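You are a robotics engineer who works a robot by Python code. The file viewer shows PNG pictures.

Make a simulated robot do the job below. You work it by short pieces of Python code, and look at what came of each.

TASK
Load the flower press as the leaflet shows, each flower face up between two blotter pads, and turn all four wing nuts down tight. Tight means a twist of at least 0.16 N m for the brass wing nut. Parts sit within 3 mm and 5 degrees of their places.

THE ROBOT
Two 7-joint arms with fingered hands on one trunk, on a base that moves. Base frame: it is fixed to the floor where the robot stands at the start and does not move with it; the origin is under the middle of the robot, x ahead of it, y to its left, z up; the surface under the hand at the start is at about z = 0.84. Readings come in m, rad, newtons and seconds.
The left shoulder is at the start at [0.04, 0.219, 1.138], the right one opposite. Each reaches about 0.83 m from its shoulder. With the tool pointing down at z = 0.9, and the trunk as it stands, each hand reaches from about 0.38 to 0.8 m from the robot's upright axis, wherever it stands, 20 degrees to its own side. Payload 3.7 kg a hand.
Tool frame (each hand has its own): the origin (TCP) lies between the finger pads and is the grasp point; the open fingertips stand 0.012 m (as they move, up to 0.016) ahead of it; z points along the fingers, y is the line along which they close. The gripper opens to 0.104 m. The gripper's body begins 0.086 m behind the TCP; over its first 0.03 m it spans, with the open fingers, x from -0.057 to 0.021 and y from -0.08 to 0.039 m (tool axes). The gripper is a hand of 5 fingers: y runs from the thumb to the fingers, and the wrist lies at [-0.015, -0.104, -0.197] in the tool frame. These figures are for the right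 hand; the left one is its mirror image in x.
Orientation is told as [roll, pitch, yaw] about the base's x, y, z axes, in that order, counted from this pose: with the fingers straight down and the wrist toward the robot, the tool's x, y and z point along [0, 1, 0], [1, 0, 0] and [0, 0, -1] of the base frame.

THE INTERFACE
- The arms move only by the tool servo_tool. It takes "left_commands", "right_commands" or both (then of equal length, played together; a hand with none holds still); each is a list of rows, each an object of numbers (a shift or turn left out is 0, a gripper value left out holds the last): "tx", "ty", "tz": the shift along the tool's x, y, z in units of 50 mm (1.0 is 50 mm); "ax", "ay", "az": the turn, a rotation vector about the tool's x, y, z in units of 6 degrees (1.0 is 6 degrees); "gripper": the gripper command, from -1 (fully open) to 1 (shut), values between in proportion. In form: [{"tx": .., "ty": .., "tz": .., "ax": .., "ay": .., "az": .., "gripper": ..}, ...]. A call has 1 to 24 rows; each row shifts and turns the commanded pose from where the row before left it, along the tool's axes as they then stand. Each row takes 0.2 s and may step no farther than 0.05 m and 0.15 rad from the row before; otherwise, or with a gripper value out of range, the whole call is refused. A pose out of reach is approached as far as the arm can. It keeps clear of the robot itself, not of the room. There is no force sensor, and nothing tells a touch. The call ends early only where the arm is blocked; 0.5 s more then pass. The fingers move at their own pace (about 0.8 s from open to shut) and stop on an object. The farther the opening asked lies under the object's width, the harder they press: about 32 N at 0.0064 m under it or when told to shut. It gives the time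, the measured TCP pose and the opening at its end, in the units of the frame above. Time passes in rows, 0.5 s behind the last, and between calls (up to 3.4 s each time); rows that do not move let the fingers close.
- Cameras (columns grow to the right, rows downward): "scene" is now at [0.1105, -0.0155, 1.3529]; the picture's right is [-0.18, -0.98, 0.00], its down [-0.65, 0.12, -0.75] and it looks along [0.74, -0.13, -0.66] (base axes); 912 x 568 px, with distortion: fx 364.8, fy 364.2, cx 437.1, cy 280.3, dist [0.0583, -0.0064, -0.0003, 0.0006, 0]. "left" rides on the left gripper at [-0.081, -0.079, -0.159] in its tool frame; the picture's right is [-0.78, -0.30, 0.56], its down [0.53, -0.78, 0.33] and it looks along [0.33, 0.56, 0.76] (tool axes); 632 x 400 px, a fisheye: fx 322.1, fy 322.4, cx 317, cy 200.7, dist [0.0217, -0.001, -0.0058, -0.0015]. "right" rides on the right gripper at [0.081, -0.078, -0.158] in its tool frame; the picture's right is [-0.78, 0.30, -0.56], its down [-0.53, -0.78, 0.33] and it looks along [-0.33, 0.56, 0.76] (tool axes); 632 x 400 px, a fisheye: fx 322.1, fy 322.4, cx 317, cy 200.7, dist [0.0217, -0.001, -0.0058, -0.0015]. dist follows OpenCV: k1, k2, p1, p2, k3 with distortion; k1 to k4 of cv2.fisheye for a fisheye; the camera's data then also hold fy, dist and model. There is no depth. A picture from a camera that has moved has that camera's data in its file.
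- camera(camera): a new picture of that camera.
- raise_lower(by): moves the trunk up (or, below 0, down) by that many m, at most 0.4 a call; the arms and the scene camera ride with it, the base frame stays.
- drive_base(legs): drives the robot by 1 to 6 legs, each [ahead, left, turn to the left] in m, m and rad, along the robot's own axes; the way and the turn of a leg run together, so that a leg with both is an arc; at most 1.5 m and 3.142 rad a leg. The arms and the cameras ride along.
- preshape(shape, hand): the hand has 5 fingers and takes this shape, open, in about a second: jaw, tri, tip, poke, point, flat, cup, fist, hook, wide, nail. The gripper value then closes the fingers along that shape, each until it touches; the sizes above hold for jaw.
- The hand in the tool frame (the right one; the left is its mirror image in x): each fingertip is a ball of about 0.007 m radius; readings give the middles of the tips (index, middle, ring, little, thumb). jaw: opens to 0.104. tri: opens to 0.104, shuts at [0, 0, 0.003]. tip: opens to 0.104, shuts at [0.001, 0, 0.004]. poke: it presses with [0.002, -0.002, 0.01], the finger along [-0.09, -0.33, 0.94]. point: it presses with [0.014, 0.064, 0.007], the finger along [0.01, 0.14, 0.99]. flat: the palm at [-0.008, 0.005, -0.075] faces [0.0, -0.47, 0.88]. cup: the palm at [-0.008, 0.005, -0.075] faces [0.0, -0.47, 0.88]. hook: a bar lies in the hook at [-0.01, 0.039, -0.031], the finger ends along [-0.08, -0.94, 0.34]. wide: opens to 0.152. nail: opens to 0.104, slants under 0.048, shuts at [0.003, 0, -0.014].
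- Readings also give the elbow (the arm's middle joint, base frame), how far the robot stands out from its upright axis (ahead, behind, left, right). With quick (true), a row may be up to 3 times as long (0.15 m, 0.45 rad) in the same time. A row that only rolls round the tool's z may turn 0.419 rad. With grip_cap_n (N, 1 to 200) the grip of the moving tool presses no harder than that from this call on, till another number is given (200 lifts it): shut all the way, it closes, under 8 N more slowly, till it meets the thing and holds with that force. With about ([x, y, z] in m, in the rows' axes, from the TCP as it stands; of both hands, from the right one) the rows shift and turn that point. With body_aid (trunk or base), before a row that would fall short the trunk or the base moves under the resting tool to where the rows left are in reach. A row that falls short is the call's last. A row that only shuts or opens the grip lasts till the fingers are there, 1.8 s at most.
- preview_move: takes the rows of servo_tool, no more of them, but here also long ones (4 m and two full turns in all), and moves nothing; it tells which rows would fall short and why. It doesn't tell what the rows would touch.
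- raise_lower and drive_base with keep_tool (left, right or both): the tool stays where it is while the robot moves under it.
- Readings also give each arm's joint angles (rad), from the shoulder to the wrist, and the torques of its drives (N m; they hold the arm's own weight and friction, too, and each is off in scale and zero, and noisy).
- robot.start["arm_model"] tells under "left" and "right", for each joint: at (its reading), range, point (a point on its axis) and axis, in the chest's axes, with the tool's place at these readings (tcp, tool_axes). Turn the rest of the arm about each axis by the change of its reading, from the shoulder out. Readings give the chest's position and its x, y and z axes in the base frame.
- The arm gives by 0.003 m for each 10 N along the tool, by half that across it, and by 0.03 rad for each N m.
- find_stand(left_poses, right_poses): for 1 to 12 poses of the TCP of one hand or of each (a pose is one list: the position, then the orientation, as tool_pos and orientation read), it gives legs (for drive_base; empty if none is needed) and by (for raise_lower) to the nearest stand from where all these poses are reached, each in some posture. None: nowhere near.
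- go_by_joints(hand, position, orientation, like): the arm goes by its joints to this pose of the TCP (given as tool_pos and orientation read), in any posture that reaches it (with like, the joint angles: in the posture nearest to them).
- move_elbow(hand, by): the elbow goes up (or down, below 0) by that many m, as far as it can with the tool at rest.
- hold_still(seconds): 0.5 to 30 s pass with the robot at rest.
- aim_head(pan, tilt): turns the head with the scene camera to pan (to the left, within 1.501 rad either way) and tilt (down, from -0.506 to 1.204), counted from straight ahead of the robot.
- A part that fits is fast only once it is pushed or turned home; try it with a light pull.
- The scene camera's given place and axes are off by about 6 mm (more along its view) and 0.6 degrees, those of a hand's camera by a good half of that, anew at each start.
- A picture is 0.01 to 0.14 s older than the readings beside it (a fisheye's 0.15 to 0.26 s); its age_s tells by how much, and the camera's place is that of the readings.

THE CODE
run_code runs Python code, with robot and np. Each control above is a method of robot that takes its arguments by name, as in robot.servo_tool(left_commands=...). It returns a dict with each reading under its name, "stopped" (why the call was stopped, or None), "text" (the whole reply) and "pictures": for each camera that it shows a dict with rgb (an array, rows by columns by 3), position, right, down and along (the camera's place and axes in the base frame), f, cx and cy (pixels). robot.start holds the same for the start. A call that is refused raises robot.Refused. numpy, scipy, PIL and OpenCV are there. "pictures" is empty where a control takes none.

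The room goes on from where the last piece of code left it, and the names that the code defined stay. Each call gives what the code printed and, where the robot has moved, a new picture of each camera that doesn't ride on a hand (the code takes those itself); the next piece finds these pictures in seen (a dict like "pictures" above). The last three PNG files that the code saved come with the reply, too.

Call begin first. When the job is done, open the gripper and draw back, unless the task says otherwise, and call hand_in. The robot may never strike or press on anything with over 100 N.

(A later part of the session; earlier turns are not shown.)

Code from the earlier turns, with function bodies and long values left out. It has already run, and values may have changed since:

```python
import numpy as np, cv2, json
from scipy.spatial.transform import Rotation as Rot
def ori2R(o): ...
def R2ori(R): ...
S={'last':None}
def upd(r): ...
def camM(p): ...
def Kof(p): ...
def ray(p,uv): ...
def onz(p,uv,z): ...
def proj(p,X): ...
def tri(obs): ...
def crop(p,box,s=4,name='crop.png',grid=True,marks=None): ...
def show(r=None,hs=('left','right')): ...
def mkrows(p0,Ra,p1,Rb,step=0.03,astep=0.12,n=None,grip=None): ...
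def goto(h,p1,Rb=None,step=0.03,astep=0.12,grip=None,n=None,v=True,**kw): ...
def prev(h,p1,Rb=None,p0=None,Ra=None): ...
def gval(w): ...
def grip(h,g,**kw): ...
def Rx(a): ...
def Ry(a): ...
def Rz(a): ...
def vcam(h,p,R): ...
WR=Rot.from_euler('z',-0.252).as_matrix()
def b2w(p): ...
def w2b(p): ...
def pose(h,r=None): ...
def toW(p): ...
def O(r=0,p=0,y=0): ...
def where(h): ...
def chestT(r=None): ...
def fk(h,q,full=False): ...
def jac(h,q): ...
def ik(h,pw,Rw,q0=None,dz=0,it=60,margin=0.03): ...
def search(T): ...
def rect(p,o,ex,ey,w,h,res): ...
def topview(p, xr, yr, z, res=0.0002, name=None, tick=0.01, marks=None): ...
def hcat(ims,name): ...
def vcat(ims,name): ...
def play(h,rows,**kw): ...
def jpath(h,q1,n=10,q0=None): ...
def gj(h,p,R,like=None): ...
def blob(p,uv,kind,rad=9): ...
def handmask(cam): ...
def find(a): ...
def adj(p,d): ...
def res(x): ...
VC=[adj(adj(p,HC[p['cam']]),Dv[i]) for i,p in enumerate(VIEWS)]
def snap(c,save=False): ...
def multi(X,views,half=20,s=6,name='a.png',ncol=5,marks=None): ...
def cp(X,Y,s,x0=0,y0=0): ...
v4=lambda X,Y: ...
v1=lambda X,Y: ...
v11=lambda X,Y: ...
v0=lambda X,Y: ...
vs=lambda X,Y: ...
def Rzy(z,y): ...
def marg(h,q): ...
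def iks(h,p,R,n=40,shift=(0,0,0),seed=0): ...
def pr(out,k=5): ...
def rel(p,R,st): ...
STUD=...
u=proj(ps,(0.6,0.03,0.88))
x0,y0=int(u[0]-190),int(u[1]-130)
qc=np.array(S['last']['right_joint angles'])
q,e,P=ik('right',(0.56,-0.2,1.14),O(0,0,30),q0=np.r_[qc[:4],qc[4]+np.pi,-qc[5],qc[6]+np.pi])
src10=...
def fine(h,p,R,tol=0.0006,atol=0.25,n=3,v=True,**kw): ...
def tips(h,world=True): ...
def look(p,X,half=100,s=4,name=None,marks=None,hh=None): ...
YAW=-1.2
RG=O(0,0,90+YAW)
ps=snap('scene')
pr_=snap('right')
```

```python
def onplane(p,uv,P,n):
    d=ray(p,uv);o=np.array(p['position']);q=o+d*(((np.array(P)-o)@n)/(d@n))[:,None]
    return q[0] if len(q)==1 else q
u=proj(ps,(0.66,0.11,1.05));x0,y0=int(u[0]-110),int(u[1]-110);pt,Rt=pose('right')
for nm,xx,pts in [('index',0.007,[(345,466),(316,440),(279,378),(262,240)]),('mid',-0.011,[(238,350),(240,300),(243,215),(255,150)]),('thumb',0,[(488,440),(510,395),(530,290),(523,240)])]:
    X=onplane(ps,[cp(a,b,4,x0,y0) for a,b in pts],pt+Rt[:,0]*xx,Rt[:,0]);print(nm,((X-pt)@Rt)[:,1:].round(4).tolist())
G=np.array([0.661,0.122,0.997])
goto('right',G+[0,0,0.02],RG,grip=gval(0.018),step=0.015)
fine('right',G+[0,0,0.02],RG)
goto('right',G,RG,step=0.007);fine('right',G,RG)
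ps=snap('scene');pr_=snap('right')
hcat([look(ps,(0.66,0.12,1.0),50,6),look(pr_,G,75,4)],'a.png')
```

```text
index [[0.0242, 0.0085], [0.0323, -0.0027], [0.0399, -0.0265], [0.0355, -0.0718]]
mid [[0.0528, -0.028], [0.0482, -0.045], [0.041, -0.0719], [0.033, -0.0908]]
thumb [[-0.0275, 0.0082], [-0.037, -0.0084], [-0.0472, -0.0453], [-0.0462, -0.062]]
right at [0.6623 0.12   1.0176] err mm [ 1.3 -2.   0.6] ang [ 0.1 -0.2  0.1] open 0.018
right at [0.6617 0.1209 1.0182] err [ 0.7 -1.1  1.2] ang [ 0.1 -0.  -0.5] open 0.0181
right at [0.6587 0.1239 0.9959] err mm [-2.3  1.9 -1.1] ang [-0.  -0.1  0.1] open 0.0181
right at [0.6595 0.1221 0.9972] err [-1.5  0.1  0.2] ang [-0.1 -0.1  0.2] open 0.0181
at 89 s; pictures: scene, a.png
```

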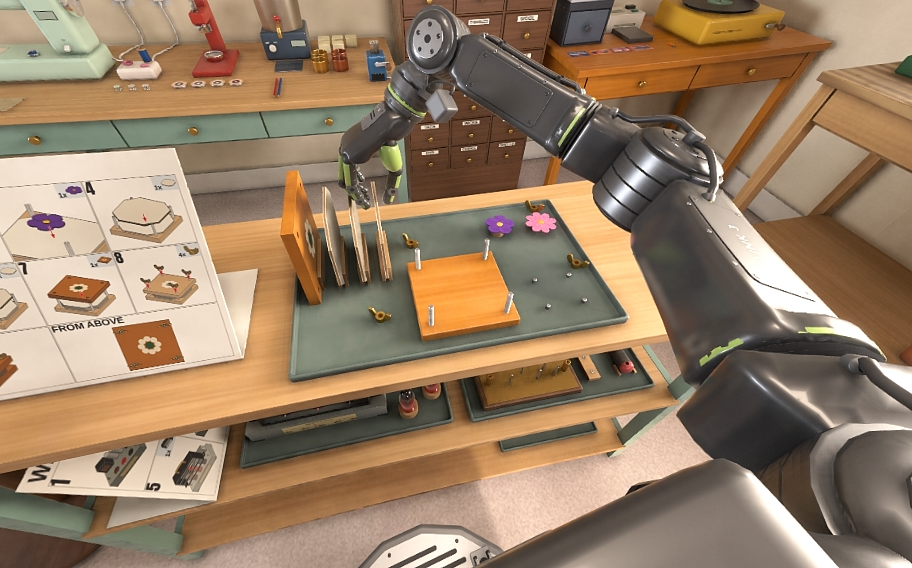

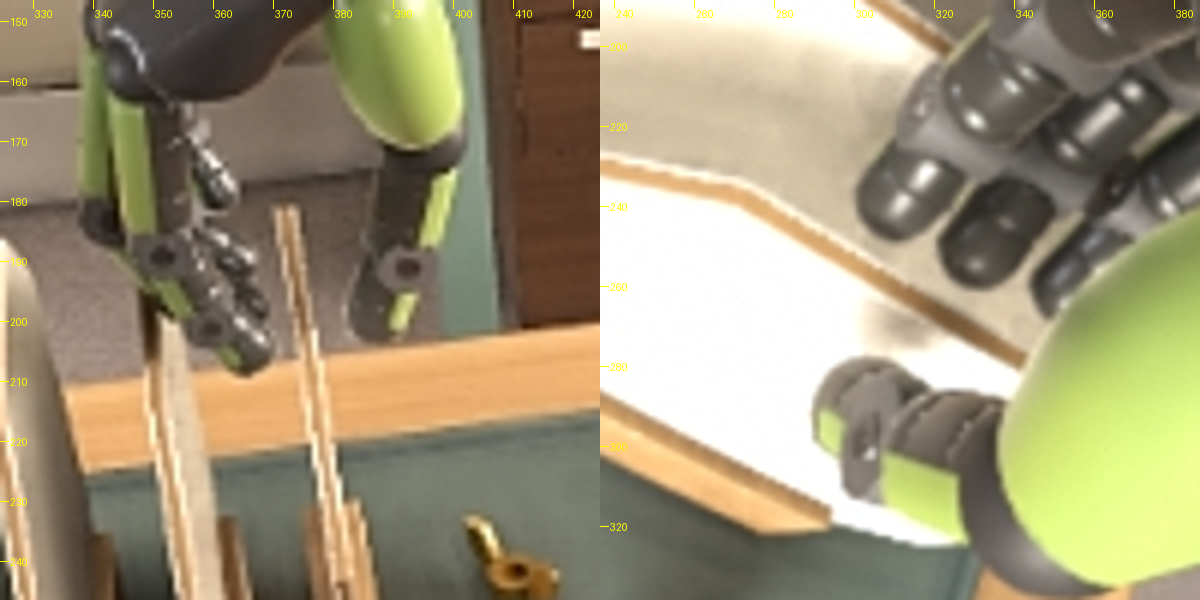

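```python
r=grip('right',1,grip_cap_n=15);print(tips('right',False));where('right')
p,R=pose('right')
goto('right',p+[0,0,0.015],R,step=0.005)
ps=snap('scene');pr_=snap('right');print(tips('right',False))
hcat([look(ps,(0.66,0.12,0.97),75,4),look(pr_,G,100,3)],'a.png')
```

```text
right open 0.0001
[[ 0.0062  0.0051  0.0028]
 [-0.0107  0.0064  0.004 ]
 [-0.0278  0.006   0.0012]
 [-0.0422  0.0031 -0.012 ]
 [ 0.0005 -0.0096  0.0034]]
right [0.6598 0.1221 0.9968] [-0.1  0.1 89. ] open 0.0001 q [1.477, 0.51, -1.192, 1.147, 1.817, -1.384, -0.803]
right at [0.6593 0.1203 1.0126] err mm [-0.5 -1.8  0.8] ang [ 0.1  0.1 -0. ] open 0.0
[[ 0.006   0.0048  0.0037]
 [-0.0111  0.0046  0.0043]
 [-0.027   0.0064  0.0012]
 [-0.0416  0.0017 -0.0126]
 [ 0.0005 -0.0096  0.0034]]
at 91 s; pictures: scene, a.png
```

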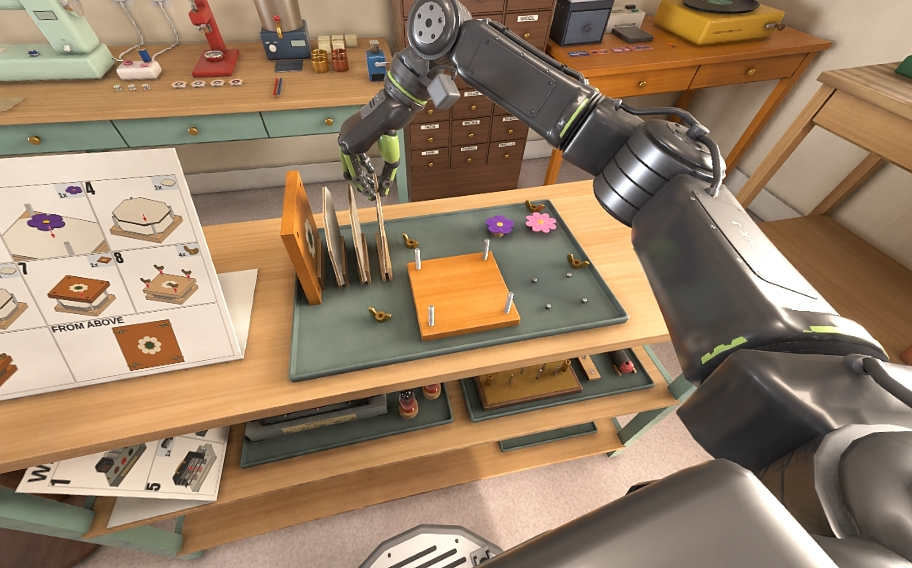

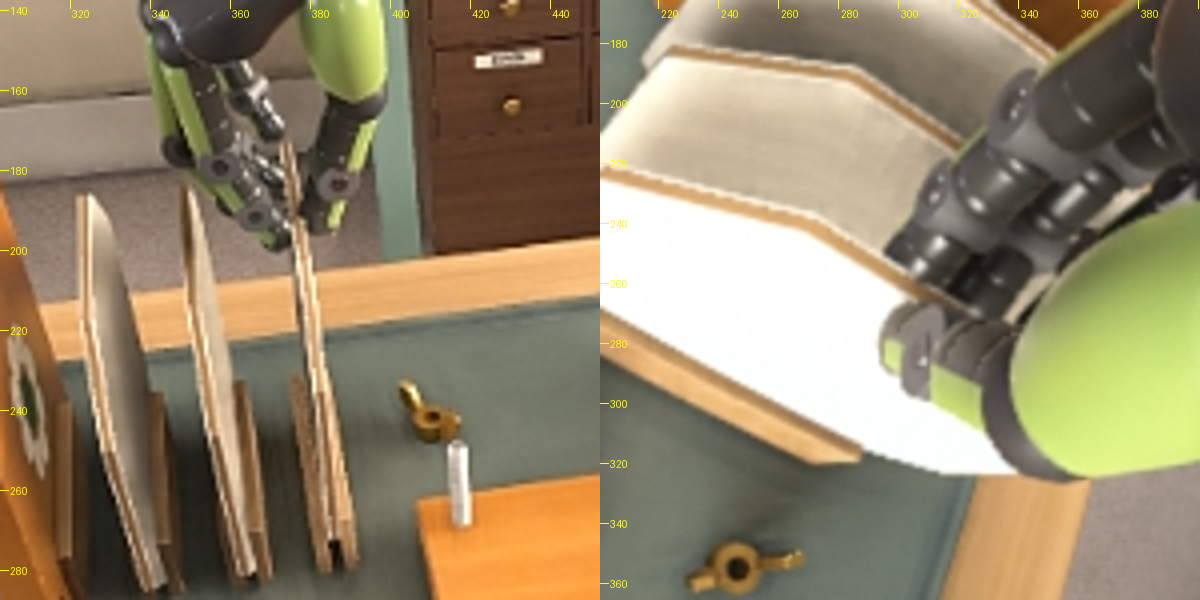

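```python
p,R=pose('right')
goto('right',(p[0],p[1],1.085),RG,step=0.012)
goto('right',(0.61,-0.08,1.10),RG,step=0.02)
AX=Rz(YAW)@np.array([0,1,-1])/np.sqrt(2)
def Rturn(a): return Rot.from_rotvec(AX*np.radians(a)).as_matrix()@RG
def path_rows(h,way,step=0.025,astep=0.1):
    p0,Ra=pose(h);rows=[]
    for p1,Rb in way:
        rows+=mkrows(p0,Ra,np.array(p1),Rb,step,astep);p0,Ra=np.array(p1),Rb
    return rows
def simpath(h,way,n=4):
    q=np.array(S['last'][h+'_joint angles']);p0,Ra=pose(h)
    for p1,Rb in way:
        rv=Rot.from_matrix(Ra.T@Rb).as_rotvec()
        for s in np.linspace(0,1,n+1)[1:]:
            q,e,P=ik(h,p0+(np.array(p1)-p0)*s,Ra@Rot.from_rotvec(rv*s).as_matrix(),q0=q)
        print(np.array(p1),'z',Rb[:,2].round(2),q.round(2),'err %.4f'%e,'elbow',P[3].round(2),'wrist',P[5].round(2));p0,Ra=np.array(p1),Rb
way=[((0.60,-0.09,1.10),Rturn(45)),((0.59,-0.09,1.08),Rturn(90)),((0.57,-0.09,1.04),Rturn(135)),((0.55,-0.075,1.0),Rturn(180))]
simpath('right',way)
rows=path_rows('right',way,0.045,0.14);print(len(rows));print(robot.preview_move(right_commands=rows)['text'])
```

```text
right at [0.659  0.1208 1.0865] err mm [-0.3  0.5  1.5] ang [-0.1  0.1 -0.3] open 0.0
right at [ 0.6101 -0.0809  1.099 ] err mm [ 0.1 -0.9 -1. ] ang [0.  0.2 0.1] open 0.0
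[ 0.6  -0.09  1.1 ] z [-0.5   0.16 -0.85] [ 1.63  0.88 -1.14  1.02  2.06 -1.83 -0.31] err 0.0000 elbow [ 0.39 -0.26  1.16] wrist [ 0.65 -0.22  1.28]
[ 0.59 -0.09  1.08] z [-0.7   0.51 -0.5 ] [ 1.54  0.97 -1.2   1.04  2.19 -1.77  0.35] err 0.0000 elbow [ 0.37 -0.28  1.14] wrist [ 0.65 -0.25  1.22]
[ 0.57 -0.09  1.04] z [-0.48  0.86 -0.15] [ 1.39  1.2  -1.27  1.31  2.35 -1.55  1.03] err 0.0000 elbow [ 0.31 -0.33  1.12] wrist [ 0.6  -0.28  1.15]
[ 0.55  -0.075  1.   ] z [ 0.02  1.   -0.  ] [ 1.3   1.42 -1.37  1.66  2.43 -1.22  1.76] err 0.0000 elbow [ 0.25 -0.36  1.12] wrist [ 0.53 -0.27  1.1 ]
24
every row is in reach
right fingertips at the last pose, as now bent (base frame): [[0.643, -0.093, 0.992], [0.627, -0.088, 0.994], [0.611, -0.088, 0.996], [0.593, -0.095, 0.997], [0.638, -0.092, 1.007]]
at 96 s; pictures: scene
```

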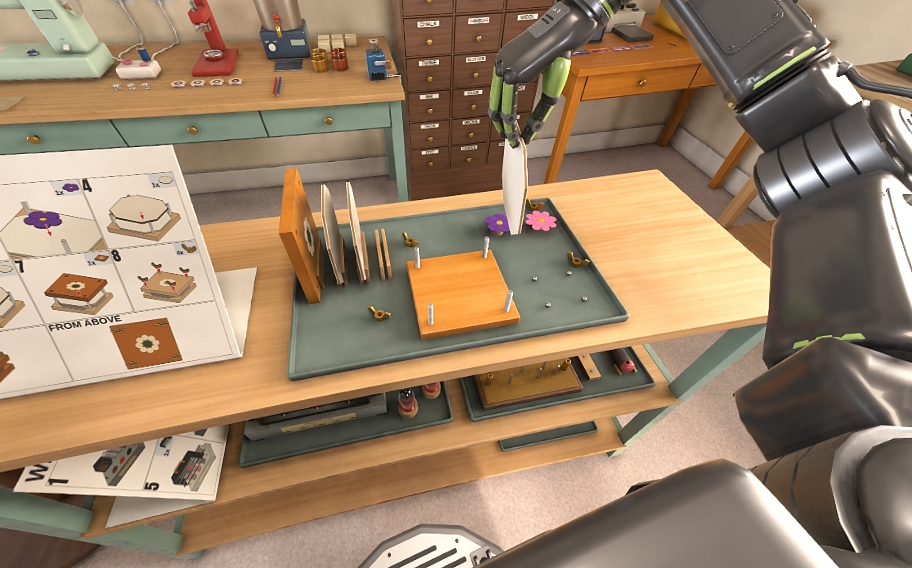

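```python
TURN=way
r=play('right',path_rows('right',way,0.02,0.09));where('right');print(tips('right',False))
robot.hold_still(seconds=0.5)
ps=snap('scene');pr_=snap('right')
look(ps,(0.55,-0.05,0.97),130,4,'a.png',hh=110)
crop(pr_,(0,0,500,400),2.4,'b.png')
```

```text
right [ 0.5517 -0.074   0.9984] [ 39.8  89.7 -51.4] open 0.0 q [1.251, 1.419, -1.321, 1.665, 2.414, -1.215, 1.768]
[[ 0.0072  0.0072  0.0043]
 [-0.0109  0.0045  0.0039]
 [-0.0273  0.0044  0.0019]
 [-0.0416  0.0017 -0.0126]
 [ 0.     -0.0094  0.0029]]
at 105 s; pictures: scene, a.png, b.png
```

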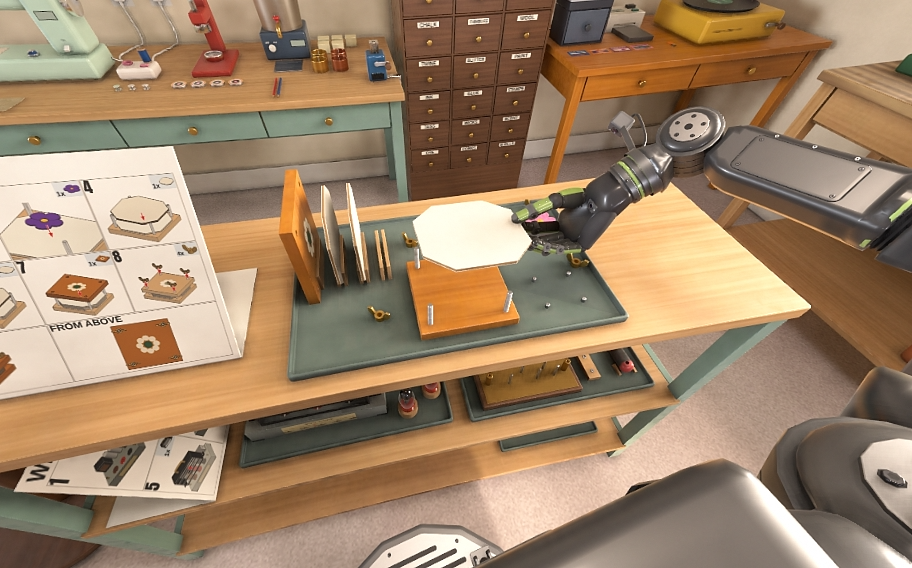

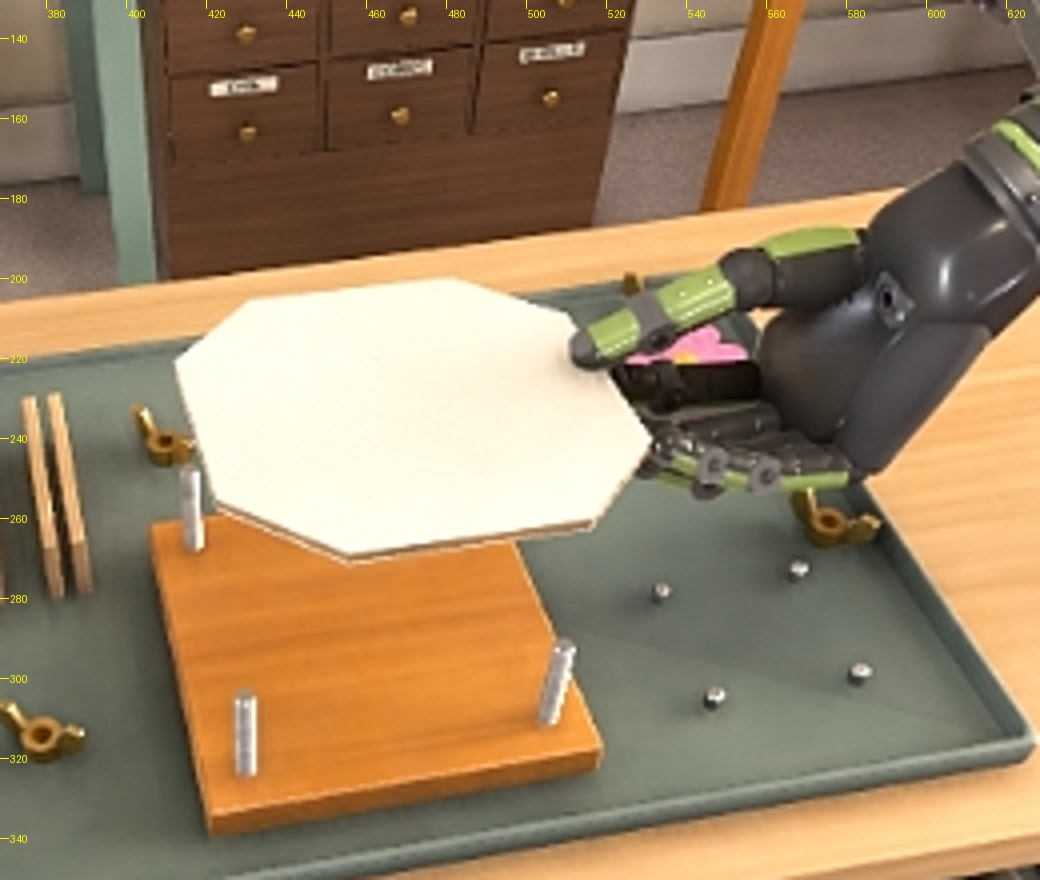

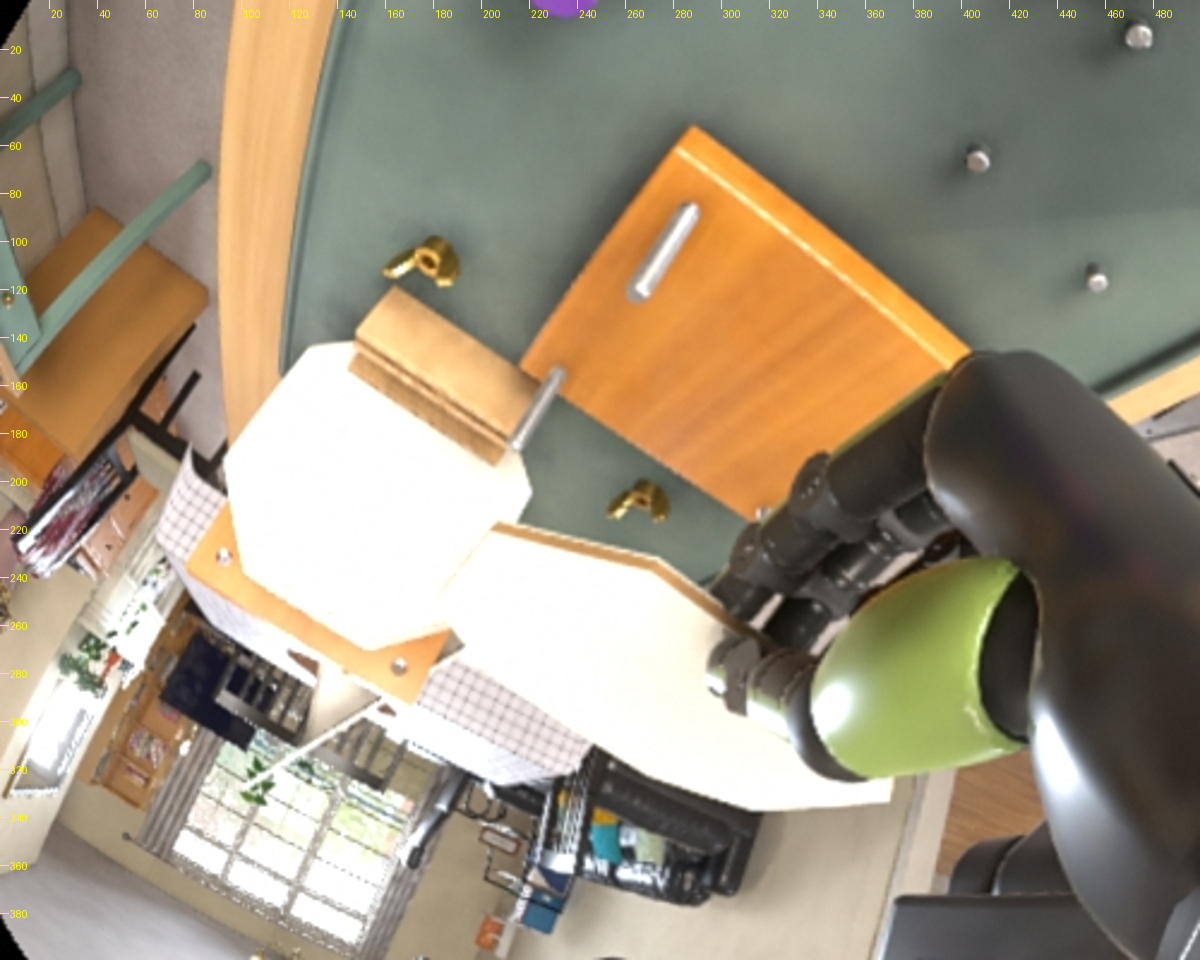

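```python
src11=r'''
from scipy.optimize import least_squares
from scipy.ndimage import map_coordinates, gaussian_filter
def octa(a,b): return np.array([[a,-b,0],[a,b,0],[b,a,0],[-b,a,0],[-a,b,0],[-a,-b,0],[-b,-a,0],[b,-a,0]],float)
def square(a): return np.array([[a,-a,0],[a,a,0],[-a,a,0],[-a,-a,0]],float)
def chan(p,kind):
    key='ch_'+kind
    if key not in p:
        im=p['rgb'].astype(float)
        p[key]={'white':im[...,2]*0.6+im[...,1]*0.4,'orange':im[...,0]-im[...,2],'red':im[...,0]}[kind]
    return p[key]
def edge_meas(p,A,B,Cc,kind,rng,thr,ns):
    out=[];im=chan(p,kind);H,W=im.shape;ts=np.arange(-rng-2,rng+2.01,0.25)
    for s in np.linspace(0.1,0.9,ns):
        X=A+(B-A)*s;u=proj(p,X);t=proj(p,X+(B-A)*0.01)-u;t/=np.linalg.norm(t);n=np.array([-t[1],t[0]])
        if n@(proj(p,X+(X-Cc)*0.02)-u)<0: n=-n
        if not(rng+4<u[0]<W-rng-4 and rng+4<u[1]<H-rng-4): continue
        pr_=np.mean([map_coordinates(im,[u[1]+ts*n[1]+k*t[1],u[0]+ts*n[0]+k*t[0]],order=1) for k in(-1,0,1)],0)
        g=pr_[:-8]-pr_[8:];tt=ts[4:-4];j=np.argmax(g)
        c=np.where((g[1:-1]>0.5*g[j])&(g[1:-1]>=g[:-2])&(g[1:-1]>=g[2:]))[0]+1
        if len(c)==0 or g[j]<thr: continue
        j=c[0];lo=max(j-4,0);hi=min(j+5,len(g));w=np.clip(g[lo:hi]-0.6*g[j],0,None)
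        if kind=='white' and pr_[max(j-2,0)]<150: continue
        out.append((s,u+n*(w@tt[lo:hi]/w.sum()),n))
    return out
def fitpoly(views,c,R,shape,sp,kind='white',free=(0,1,2,3,4,5),fs=False,rngs=(6,3,2),thr=25,ns=12,edges=None):
    c=np.array(c,float);sp=np.array(sp,float);free=list(free)
    for rng in rngs:
        Vx=c+shape(*sp)@R.T;N=len(Vx);M=[]
        for vi,p in enumerate(views):
            m=[]
            for i in (range(N) if edges is None or edges[vi] is None else edges[vi]):
                m+=[(i,)+e for e in edge_meas(p,Vx[i],Vx[(i+1)%N],c,kind,rng,thr,ns)]
            M.append(m)
        def unpack(x):
            d=np.zeros(6);d[free]=x[:len(free)]
            return c+d[:3],Rot.from_rotvec(d[3:]).as_matrix()@R,(sp+x[len(free):] if fs else sp)
        def res(x):
            c2,R2,s2=unpack(x);V2=c2+shape(*s2)@R2.T;o=[]
            for p,m in zip(views,M):
                if not m: continue
                i=np.array([e[0] for e in m]);s=np.array([e[1] for e in m])[:,None]
                u=proj(p,V2[i]*(1-s)+V2[(i+1)%N]*s).reshape(-1,2)
                o.append(((u-np.array([e[2] for e in m]))*np.array([e[3] for e in m])).sum(1))
            return np.concatenate(o)
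        sol=least_squares(res,np.zeros(len(free)+(len(sp) if fs else 0)),loss='cauchy',f_scale=0.5,x_scale=1e-3)
        c,R,sp=unpack(sol.x)
    return c,R,sp,([len(m) for m in M],round(float(np.median(np.abs(sol.fun))),2))
def eul(R): return Rot.from_matrix(R).as_euler('xyz',degrees=True).round(2)
def overlay(p,Vx,X,half,s,hh=None,extra=None):
    pts=[Vx[i]+(Vx[(i+1)%len(Vx)]-Vx[i])*t for i in range(len(Vx)) for t in (0,0.5)]
    if extra is not None: pts+=list(extra)
    return look(p,X,half,s,None,marks=pts,hh=hh)
'''
open('lib.py','a').write(src11); exec(src11)
upd(robot.preshape(shape='poke',hand='left'));print(tips('left',False),S['last']['left_opening'])
tgt=(0.56,0.13,1.08);print(prev('left',tgt,O(0,0,-30))[:200])
goto('left',(0.45,0.28,1.14),O(0,0,-20));goto('left',tgt,O(0,0,-30));where('left')
robot.hold_still(seconds=0.5)
ps=snap('scene');pr_=snap('right');pl_=snap('left')
pt,Rt=pose('right')
c0=pt+Rt@np.array([-0.01,-0.004,0.071])
c,R,sp,info=fitpoly([ps,pr_,pl_],c0,Rz(YAW),octa,(0.075,0.04),fs=True,rngs=(10,6,3,2))
print(c,eul(R),sp,info,'in tool',Rt.T@(c-pt))
Vx=c+octa(*sp)@R.T
hcat([overlay(ps,Vx,c,80,3.5),overlay(pl_,Vx,c,170,2)],'a.png');overlay(pr_,Vx,c,150,3,hh=90).save('b.png')
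```

```text
[[-0.0021  0.0058  0.0034]
 [ 0.0092 -0.0037 -0.0424]
 [ 0.0252 -0.0075 -0.0499]
 [ 0.0384 -0.0089 -0.0559]
 [-0.0103  0.0005 -0.0393]] 0.0
every row is in reach
left fingertips at the last pose, as now bent (base frame): [[0.699, 0.096, 1.076], [0.701, 0.109, 1.122], [0.709, 0.124, 1.13], [0.718, 0.135, 1.136], [0.69, 0.094, 1.119]]
left at [0.4494 0.2811 1.1412] err mm [-0.6  1.1  1.2] ang [0.2 0.  0.2] open 0.0
left at [0.5592 0.1273 1.0795] err mm [-0.8 -2.7 -0.5] ang [ 0.1  0.  -0.1] open 0.0
left [0.5592 0.1273 1.0795] [  0.1   0.1 -30.1] open 0.0 q [1.621, 0.183, -1.189, 1.632, 1.197, -1.485, 0.738]
[ 0.5423 -0.0012  1.0065] [1.37 7.9  0.21] [0.0753 0.0402] ([92, 62, 92], 0.16) in tool [-0.0102 -0.008   0.0745]
at 111 s; pictures: scene, a.png, b.png
```

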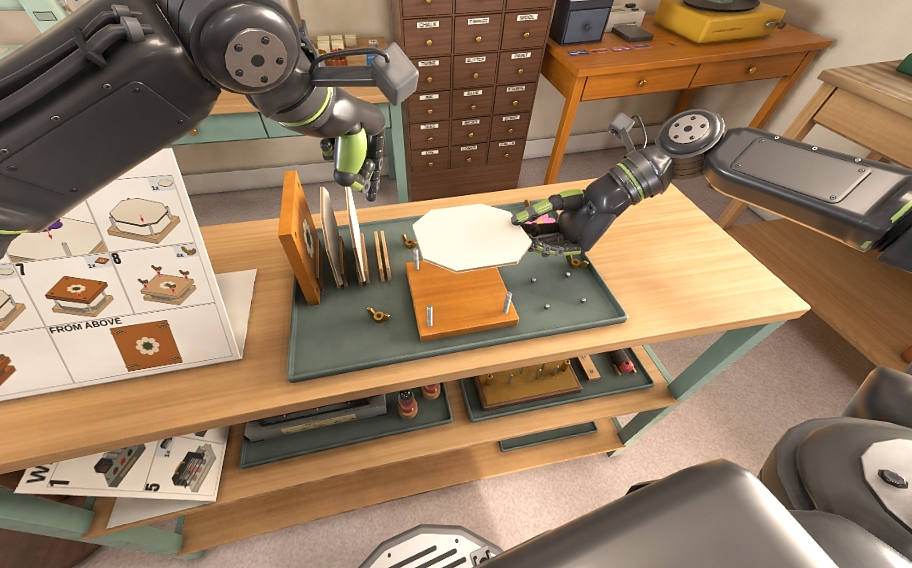

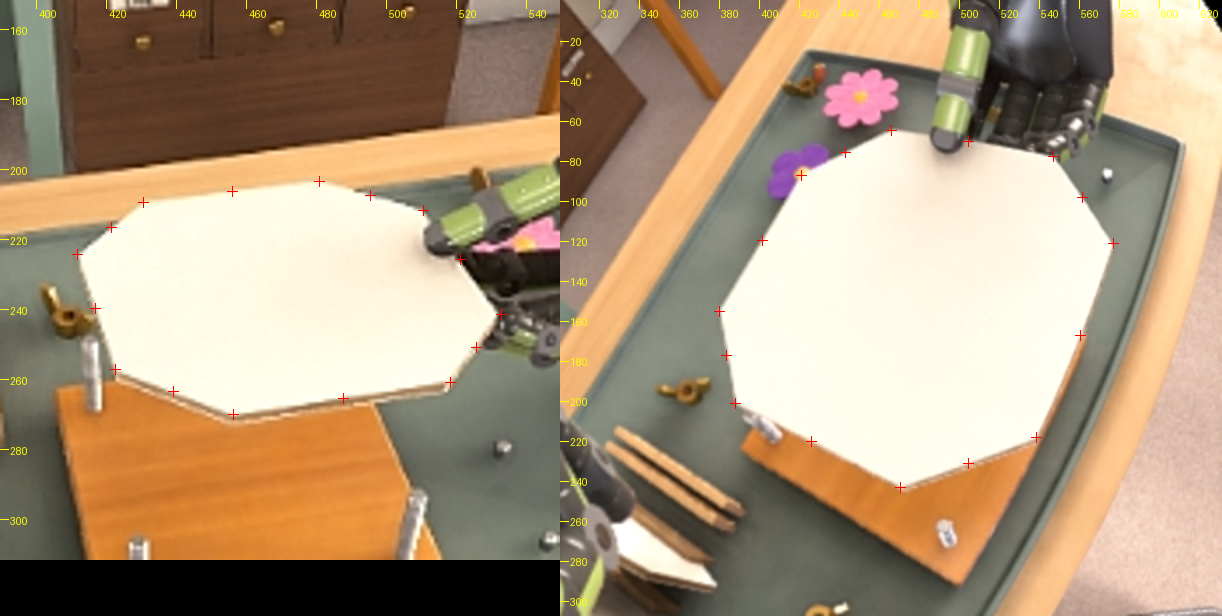

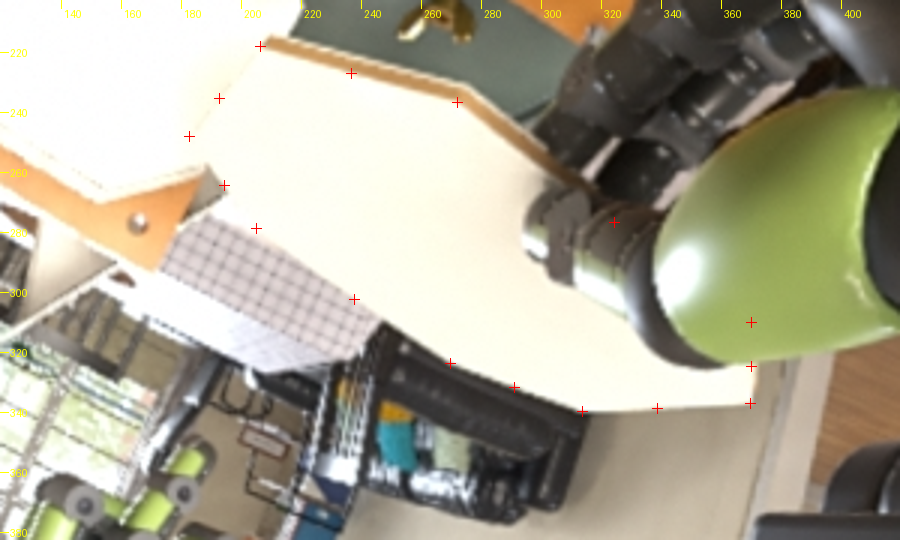

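```python
def wrow(h,dp,R=None,g=None):
    R=pose(h)[1] if R is None else R
    t=R.T@np.array(dp)/0.05;d=dict(tx=float(t[0]),ty=float(t[1]),tz=float(t[2]))
    if g is not None: d['gripper']=float(g)
    return d
p00_=pose('right')[0];cum=np.zeros(3);c00=c.copy()
for d in [(0,0,0),(0,0,0),(1,0,0),(1,0,0),(1,0,0),(-1,0,0),(-1,0,0),(0,1,0),(0,1,0),(0,0,-1),(0,0,-1),(0,0,-1),(0,0,0)]:
    play('right',[wrow('right',np.array(d)/1000)]);cum+=d
    pl_=snap('left');ps=snap('scene')
    c,R,_,info=fitpoly([ps,pl_],c,R,octa,(0.0753,0.0402),rngs=(3,2))
    print(cum,((pose('right')[0]-p00_)*1000).round(1),'pad',((c-c00)*1000).round(1),eul(R),'left',(pose('left')[0]*1000).round(1))
```

```text
[0. 0. 0.] [-0.2  0.3  0.2] pad [ 0.1  0.3 -0.5] [0.94 7.77 0.01] left [ 559.5  128.6 1079.6]
[0. 0. 0.] [2.3 1.5 0.6] pad [ 0.6  0.9 -1.1] [-0.2   7.55 -0.58] left [ 559.6  128.6 1079.7]
[1. 0. 0.] [2.4 1.6 0.7] pad [ 1.4  1.4 -1.5] [-0.29  7.31 -0.51] left [ 559.6  128.6 1079.7]
[2. 0. 0.] [2.4 1.  0.1] pad [ 1.5  1.4 -2.1] [-0.61  7.19 -0.57] left [ 559.6  128.6 1079.6]
[3. 0. 0.] [2.9 2.5 1.4] pad [ 2.1  1.3 -1.9] [-0.19  7.45 -0.46] left [ 559.6  128.6 1079.6]
[2. 0. 0.] [1.4 0.5 0.1] pad [ 2.2  1.6 -2.2] [-0.34  7.18 -0.52] left [ 559.6  128.6 1079.7]
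[1. 0. 0.] [1.4 2.5 1.3] pad [ 1.8  1.1 -2. ] [-0.03  6.84 -0.88] left [ 559.6  128.6 1079.6]
[1. 1. 0.] [1.9 2.8 1.3] pad [ 1.3  1.6 -1.2] [ 0.08  6.86 -0.87] left [ 559.6  128.6 1079.7]
[1. 2. 0.] [0.7 4.1 1.8] pad [ 1.3  2.5 -1.2] [ 0.08  6.96 -0.92] left [ 559.6  128.6 1079.7]
[ 1.  2. -1.] [ 0.9  3.5 -0.4] pad [ 1.6  2.7 -2.4] [-0.37  6.38 -0.92] left [ 559.6  128.6 1079.6]
[ 1.  2. -2.] [ 1.3  3.7 -0.7] pad [ 0.6  3.  -2.4] [-0.08  6.78 -0.9 ] left [ 559.6  128.6 1079.7]
[ 1.  2. -3.] [ 0.7  2.5 -2.2] pad [ 1.4  2.8 -4.3] [-0.89  6.21 -0.91] left [ 559.6  128.6 1079.6]
[ 1.  2. -3.] [ 0.7  2.6 -2.2] pad [ 1.6  2.2 -5.1] [-0.76  6.41 -0.85] left [ 559.6  128.6 1079.7]
at 118 s; pictures: scene
```

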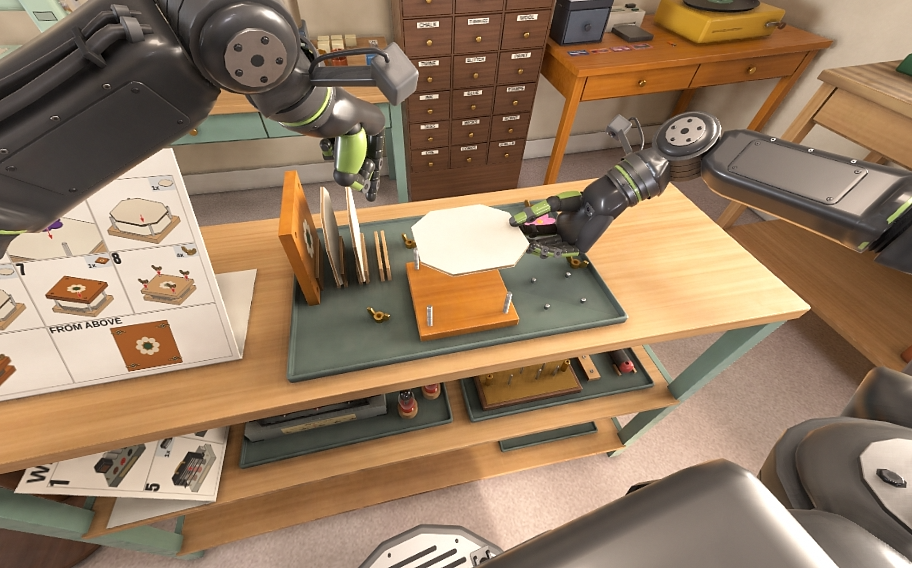

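```python
src12=r'''
CMD={}
def sync(h): CMD[h]=pose(h)
def advance(h,rows):
    p,R=CMD[h]
    for w in rows:
        p=p+R@np.array([w.get('tx',0),w.get('ty',0),w.get('tz',0)])*0.05
        R=R@Rot.from_rotvec(np.array([w.get('ax',0),w.get('ay',0),w.get('az',0)])*np.radians(6)).as_matrix()
    CMD[h]=(p,R)
def play(h,rows,**kw):
    for i in range(0,len(rows),24):
        r=upd(robot.servo_tool(**{h+'_commands':rows[i:i+24]},**kw));advance(h,rows[i:i+24])
        extra=[l for l in r['text'].split('\n') if not any(l.startswith(k+':') for k in r.keys())]
        if extra: print('TEXT',extra)
        p,R=pose(h)
        bad=np.linalg.norm(p-CMD[h][0])>0.012 or Rot.from_matrix(R@CMD[h][1].T).magnitude()>0.06
        if r['stopped'] or bad:
            print('STOPPED/SHORT',r['stopped'],p,CMD[h][0]);sync(h);raise RuntimeError('short')
    return r
def err(h):
    p,R=pose(h);return np.round((p-CMD[h][0])*1000,1),np.round(np.degrees(Rot.from_matrix(R@CMD[h][1].T).as_rotvec()),1)
def go(h,p1=None,Rb=None,step=0.025,astep=0.1,grip=None,n=None,v=True,d=None,**kw):
    p0,Ra=CMD[h]
    if p1 is None: p1=p0+(0 if d is None else np.array(d))
    if Rb is None: Rb=Ra
    r=play(h,mkrows(p0,Ra,np.array(p1,float),Rb,step,astep,n,grip),**kw)
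    if v: print(h,'cmd',CMD[h][0],'err',*err(h),'open',r[h+'_opening'])
    return r
def path_rows(h,way,step=0.025,astep=0.1):
    p0,Ra=CMD[h];rows=[]
    for w in way:
        p1,Rb=w[:2]
        rows+=mkrows(p0,Ra,np.array(p1,float),Rb,step,astep,grip=w[2] if len(w)>2 else None);p0,Ra=np.array(p1,float),Rb
    return rows
def gopath(h,way,step=0.025,astep=0.1,v=True,check=False,**kw):
    if check:
        rows=path_rows(h,way,0.3,0.5)
        t=robot.preview_move(**{h+'_commands':rows})['text']
        if not t.startswith('every'): raise RuntimeError(t[:400])
    r=play(h,path_rows(h,way,step,astep),**kw)
    if v: print(h,'cmd',CMD[h][0],'err',*err(h),'open',r[h+'_opening'])
    return r
def objmove(h,c,R,c2,R2):
    p,Rt=CMD[h];D=R2@R.T
    return c2+D@(p-c),D@Rt
def gj(h,p,R,like=None):
    kw={} if like is None else {'like':[float(v) for v in like]}
    r=upd(robot.go_by_joints(hand=h,position=[float(v) for v in w2b(p)],orientation=[float(v) for v in R2ori(WR@R)],**kw))
    CMD[h]=(np.array(p,float),R)
    if r['stopped']: print('STOPPED',r['stopped']);sync(h)
    where(h);return r
PC=np.array([0.5580,0.0053,0.867]);YAW=-1.16;RP=Rz(YAW)
PADS=(0.0753,0.0402)
def padpose(tilt,zs,dy=0,roll=0,t=0.0045):
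    R=RP@Rx(-tilt)@Ry(roll)
    e=PC+RP@np.array([0,0.075+dy,0]);e[2]=zs
    return e+R@np.array([0,-0.075,t]),R
def seepad(c,R,rngs=(5,3,2),name='a.png',cams=('scene','left','right')):
    robot.hold_still(seconds=0.5)
    vs=[snap(k) for k in cams]
    c,R,_,info=fitpoly(vs,c,R,octa,PADS,rngs=rngs)
    print('pad rel',(RP.T@(c-PC)*1000).round(1),eul(RP.T@R),info)
    if name:
        Vx=c+octa(*PADS)@R.T
        hcat([overlay(vs[0],Vx,c+[0,-0.03,0],85,3.5,extra=STUD.values()),overlay(vs[1],Vx,c,140,2.3,extra=STUD.values())],name)
    S['vs']=vs
    return c,R
'''
open('lib.py','a').write(src12); exec(src12)
sync('left');sync('right')
grip('right',1,grip_cap_n=28)
c2,R2=padpose(15,0.928,dy=-0.002,roll=2)
p1,R1=objmove('right',c,R,c2,R2);print(p1,prev('right',p1,R1)[:30])
go('right',p1,R1,step=0.015,astep=0.06)
c,R=seepad(c2,R2,rngs=(8,4,2));print('want',(RP.T@(c2-PC)*1000).round(1));print(tips('right',False))
pt,Rt=pose('right');print(Rt.T@(c-pt))
```

```text
right open 0.0
[ 0.5659 -0.0662  0.9661] every row is in reach
right fi
right cmd [ 0.5659 -0.0662  0.9661] err [ 1.1  2.1 -0.6] [ 0.1  0.  -0. ] open 0.0
pad rel [-0.4  3.1 87.8] [-11.16   6.13  -0.01] ([91, 93, 77], 0.28)
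want [ 0.2  1.7 84.8]
[[ 0.0068  0.0067  0.0047]
 [-0.0109  0.0049  0.004 ]
 [-0.0272  0.0015 -0.0008]
 [-0.0414  0.0012 -0.0122]
 [-0.0006 -0.0082  0.0028]]
[-0.0108 -0.0084  0.0726]
at 120 s; pictures: scene, a.png
```

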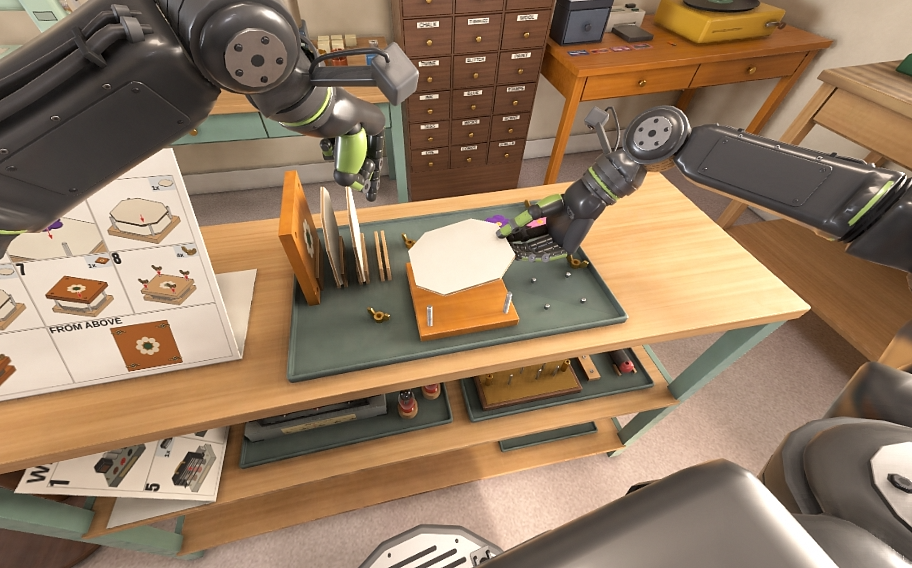

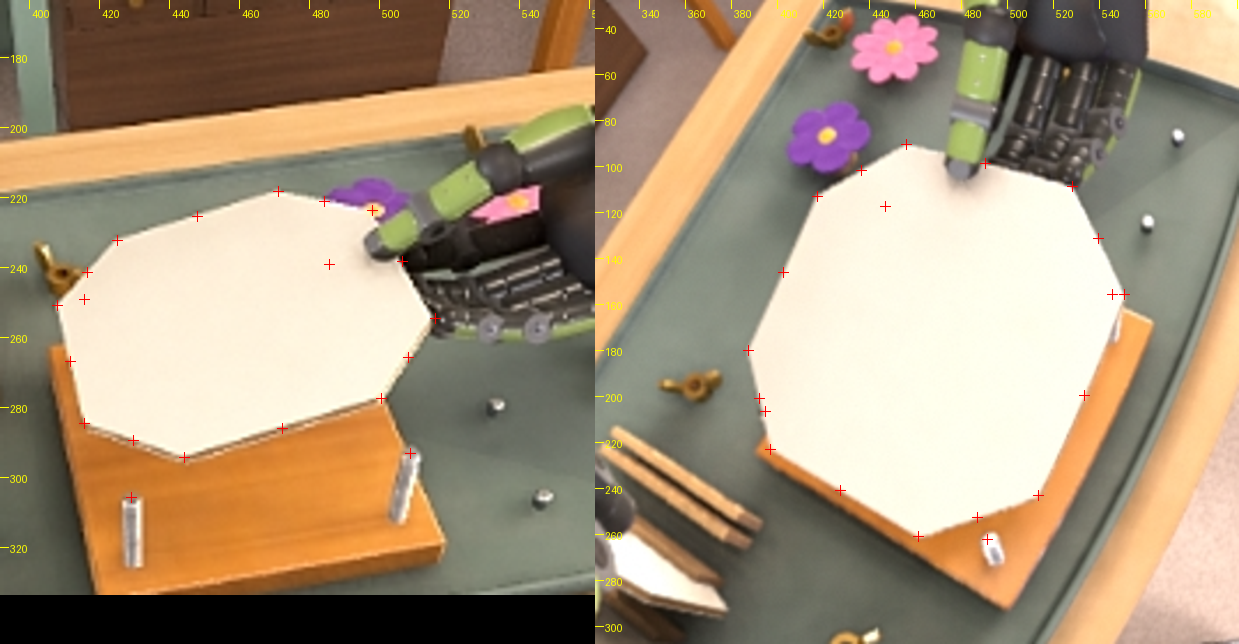

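```python
def topedges(p,c,R,a=0.08):
    o=R.T@(p['position']-c);nrm=[(1,0),(0,1),(-1,0),(0,-1)]
    return [i for i,n in enumerate(nrm) if o[0]*n[0]+o[1]*n[1]<a]
vs=[VC[i] for i in (0,1,3,4,5,6,7,8,9,10,11,12)]
cb,Rb,spb,info=fitpoly(vs,PC,RP,square,(0.08,),kind='orange',fs=True,edges=[topedges(p,PC,RP) for p in vs],rngs=(4,2),thr=30,ns=20)
print(cb,eul(Rb),spb,info)
SH=0.0617
for k,(sx,sy) in dict(FL=(-1,1),FR=(-1,-1),BR=(1,-1),BL=(1,1)).items(): print(k,Rb.T@(STUD[k]-cb))
ST=np.array([cb+Rb@[sx*SH,sy*SH,0.048] for sx,sy in [(-1,1),(-1,-1),(1,-1),(1,1)]])
ims=[]
for i in (1,4,5,10,6):
    ims.append(hcat([look(VC[i],X-[0,0,0.01],20,6,None,marks=[X,X-[0,0,0.048]]) for X in ST if 20<proj(VC[i],X)[0]<610 and 20<proj(VC[i],X)[1]<385],None))
vcat(ims,'a.png')
```

```text
[0.5579 0.0057 0.8667] [-0.12 -0.54 -1.14] [0.08] ([57, 58, 75, 57, 46, 58, 58, 58, 55, 57, 38, 58], 0.22)
FL [-0.0613  0.0609  0.0497]
FR [-0.0612 -0.0617  0.0494]
BR [ 0.0621 -0.0622  0.0483]
BL [0.0616 0.0608 0.0485]
at 120 s; pictures: a.png
```

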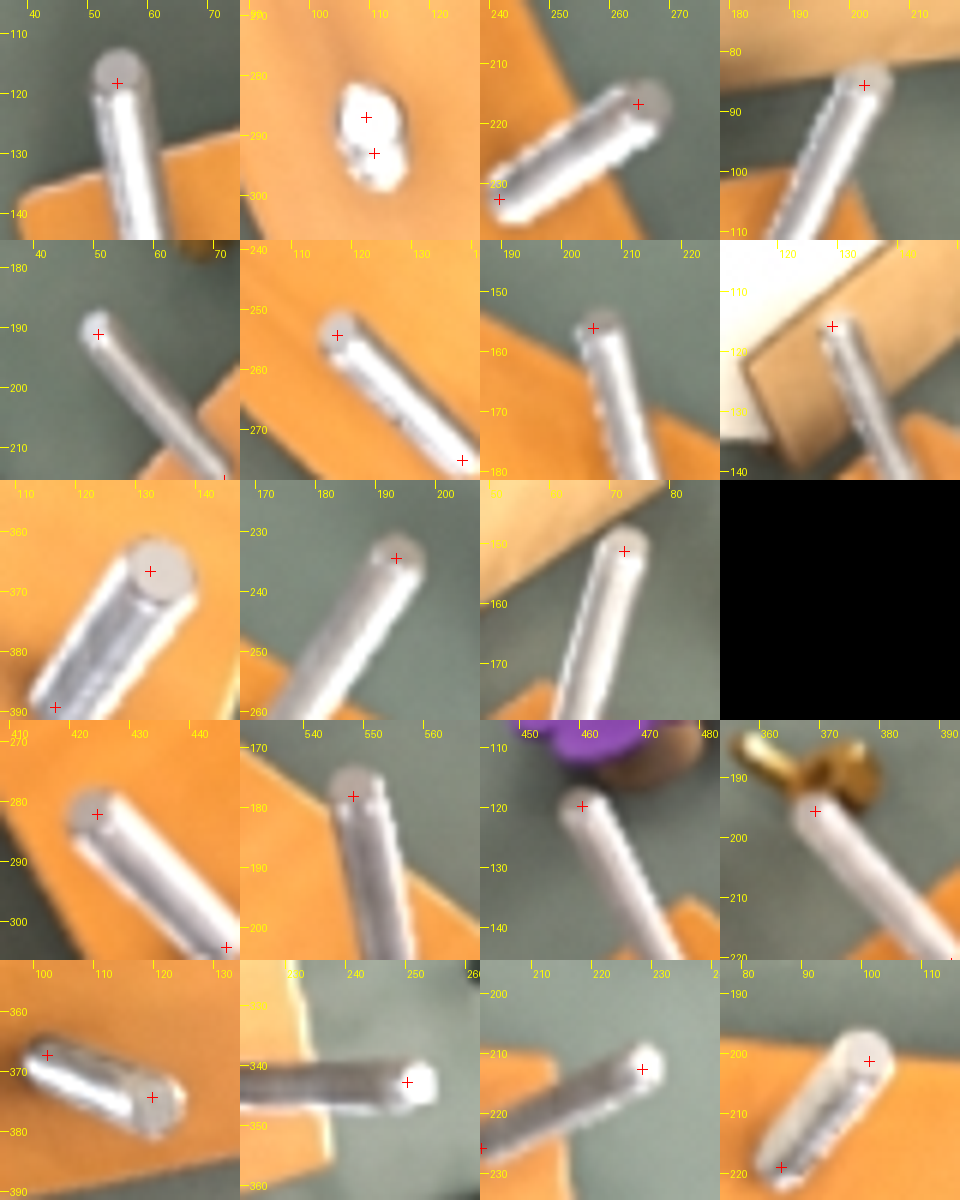

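```python
PC=np.array([0.5579,0.0056,0.867]);YAW=-1.15;RP=Rz(YAW);SH=0.0619
STUD={k:PC+RP@[sx*SH,sy*SH,0.049] for k,(sx,sy) in dict(FL=(-1,1),FR=(-1,-1),BR=(1,-1),BL=(1,1)).items()}
def stage(c,R,rel,tilt,roll=None,**kw):
    roll=eul(RP.T@R)[1] if roll is None else roll
    c2=PC+RP@(np.array(rel)/1000);R2=RP@Rx(-tilt)@Ry(roll)
    p1,R1=objmove('right',c,R,c2,R2);go('right',p1,R1,step=0.008,astep=0.04)
    return seepad(c2,R2,**kw)
c,R=stage(c,R,(0.3,0.5,65),13,name=None)
c,R=stage(c,R,(0.3,0.5,45),13)
```

```text
right cmd [ 0.5649 -0.0683  0.9458] err [ 1.7  2.2 -0.3] [ 0.3 -0.2 -0.3] open 0.0
pad rel [ 1.3  0.5 66.8] [-12.94   5.31  -1.66] ([91, 93, 83], 0.15)
right cmd [ 0.5645 -0.0682  0.9241] err [2.2 1.  0.3] [ 0.2 -0.1 -0.1] open 0.0
pad rel [ 0.2 -0.  45.5] [-13.17   5.53  -1.28] ([92, 93, 83], 0.19)
at 123 s; pictures: scene, a.png
```

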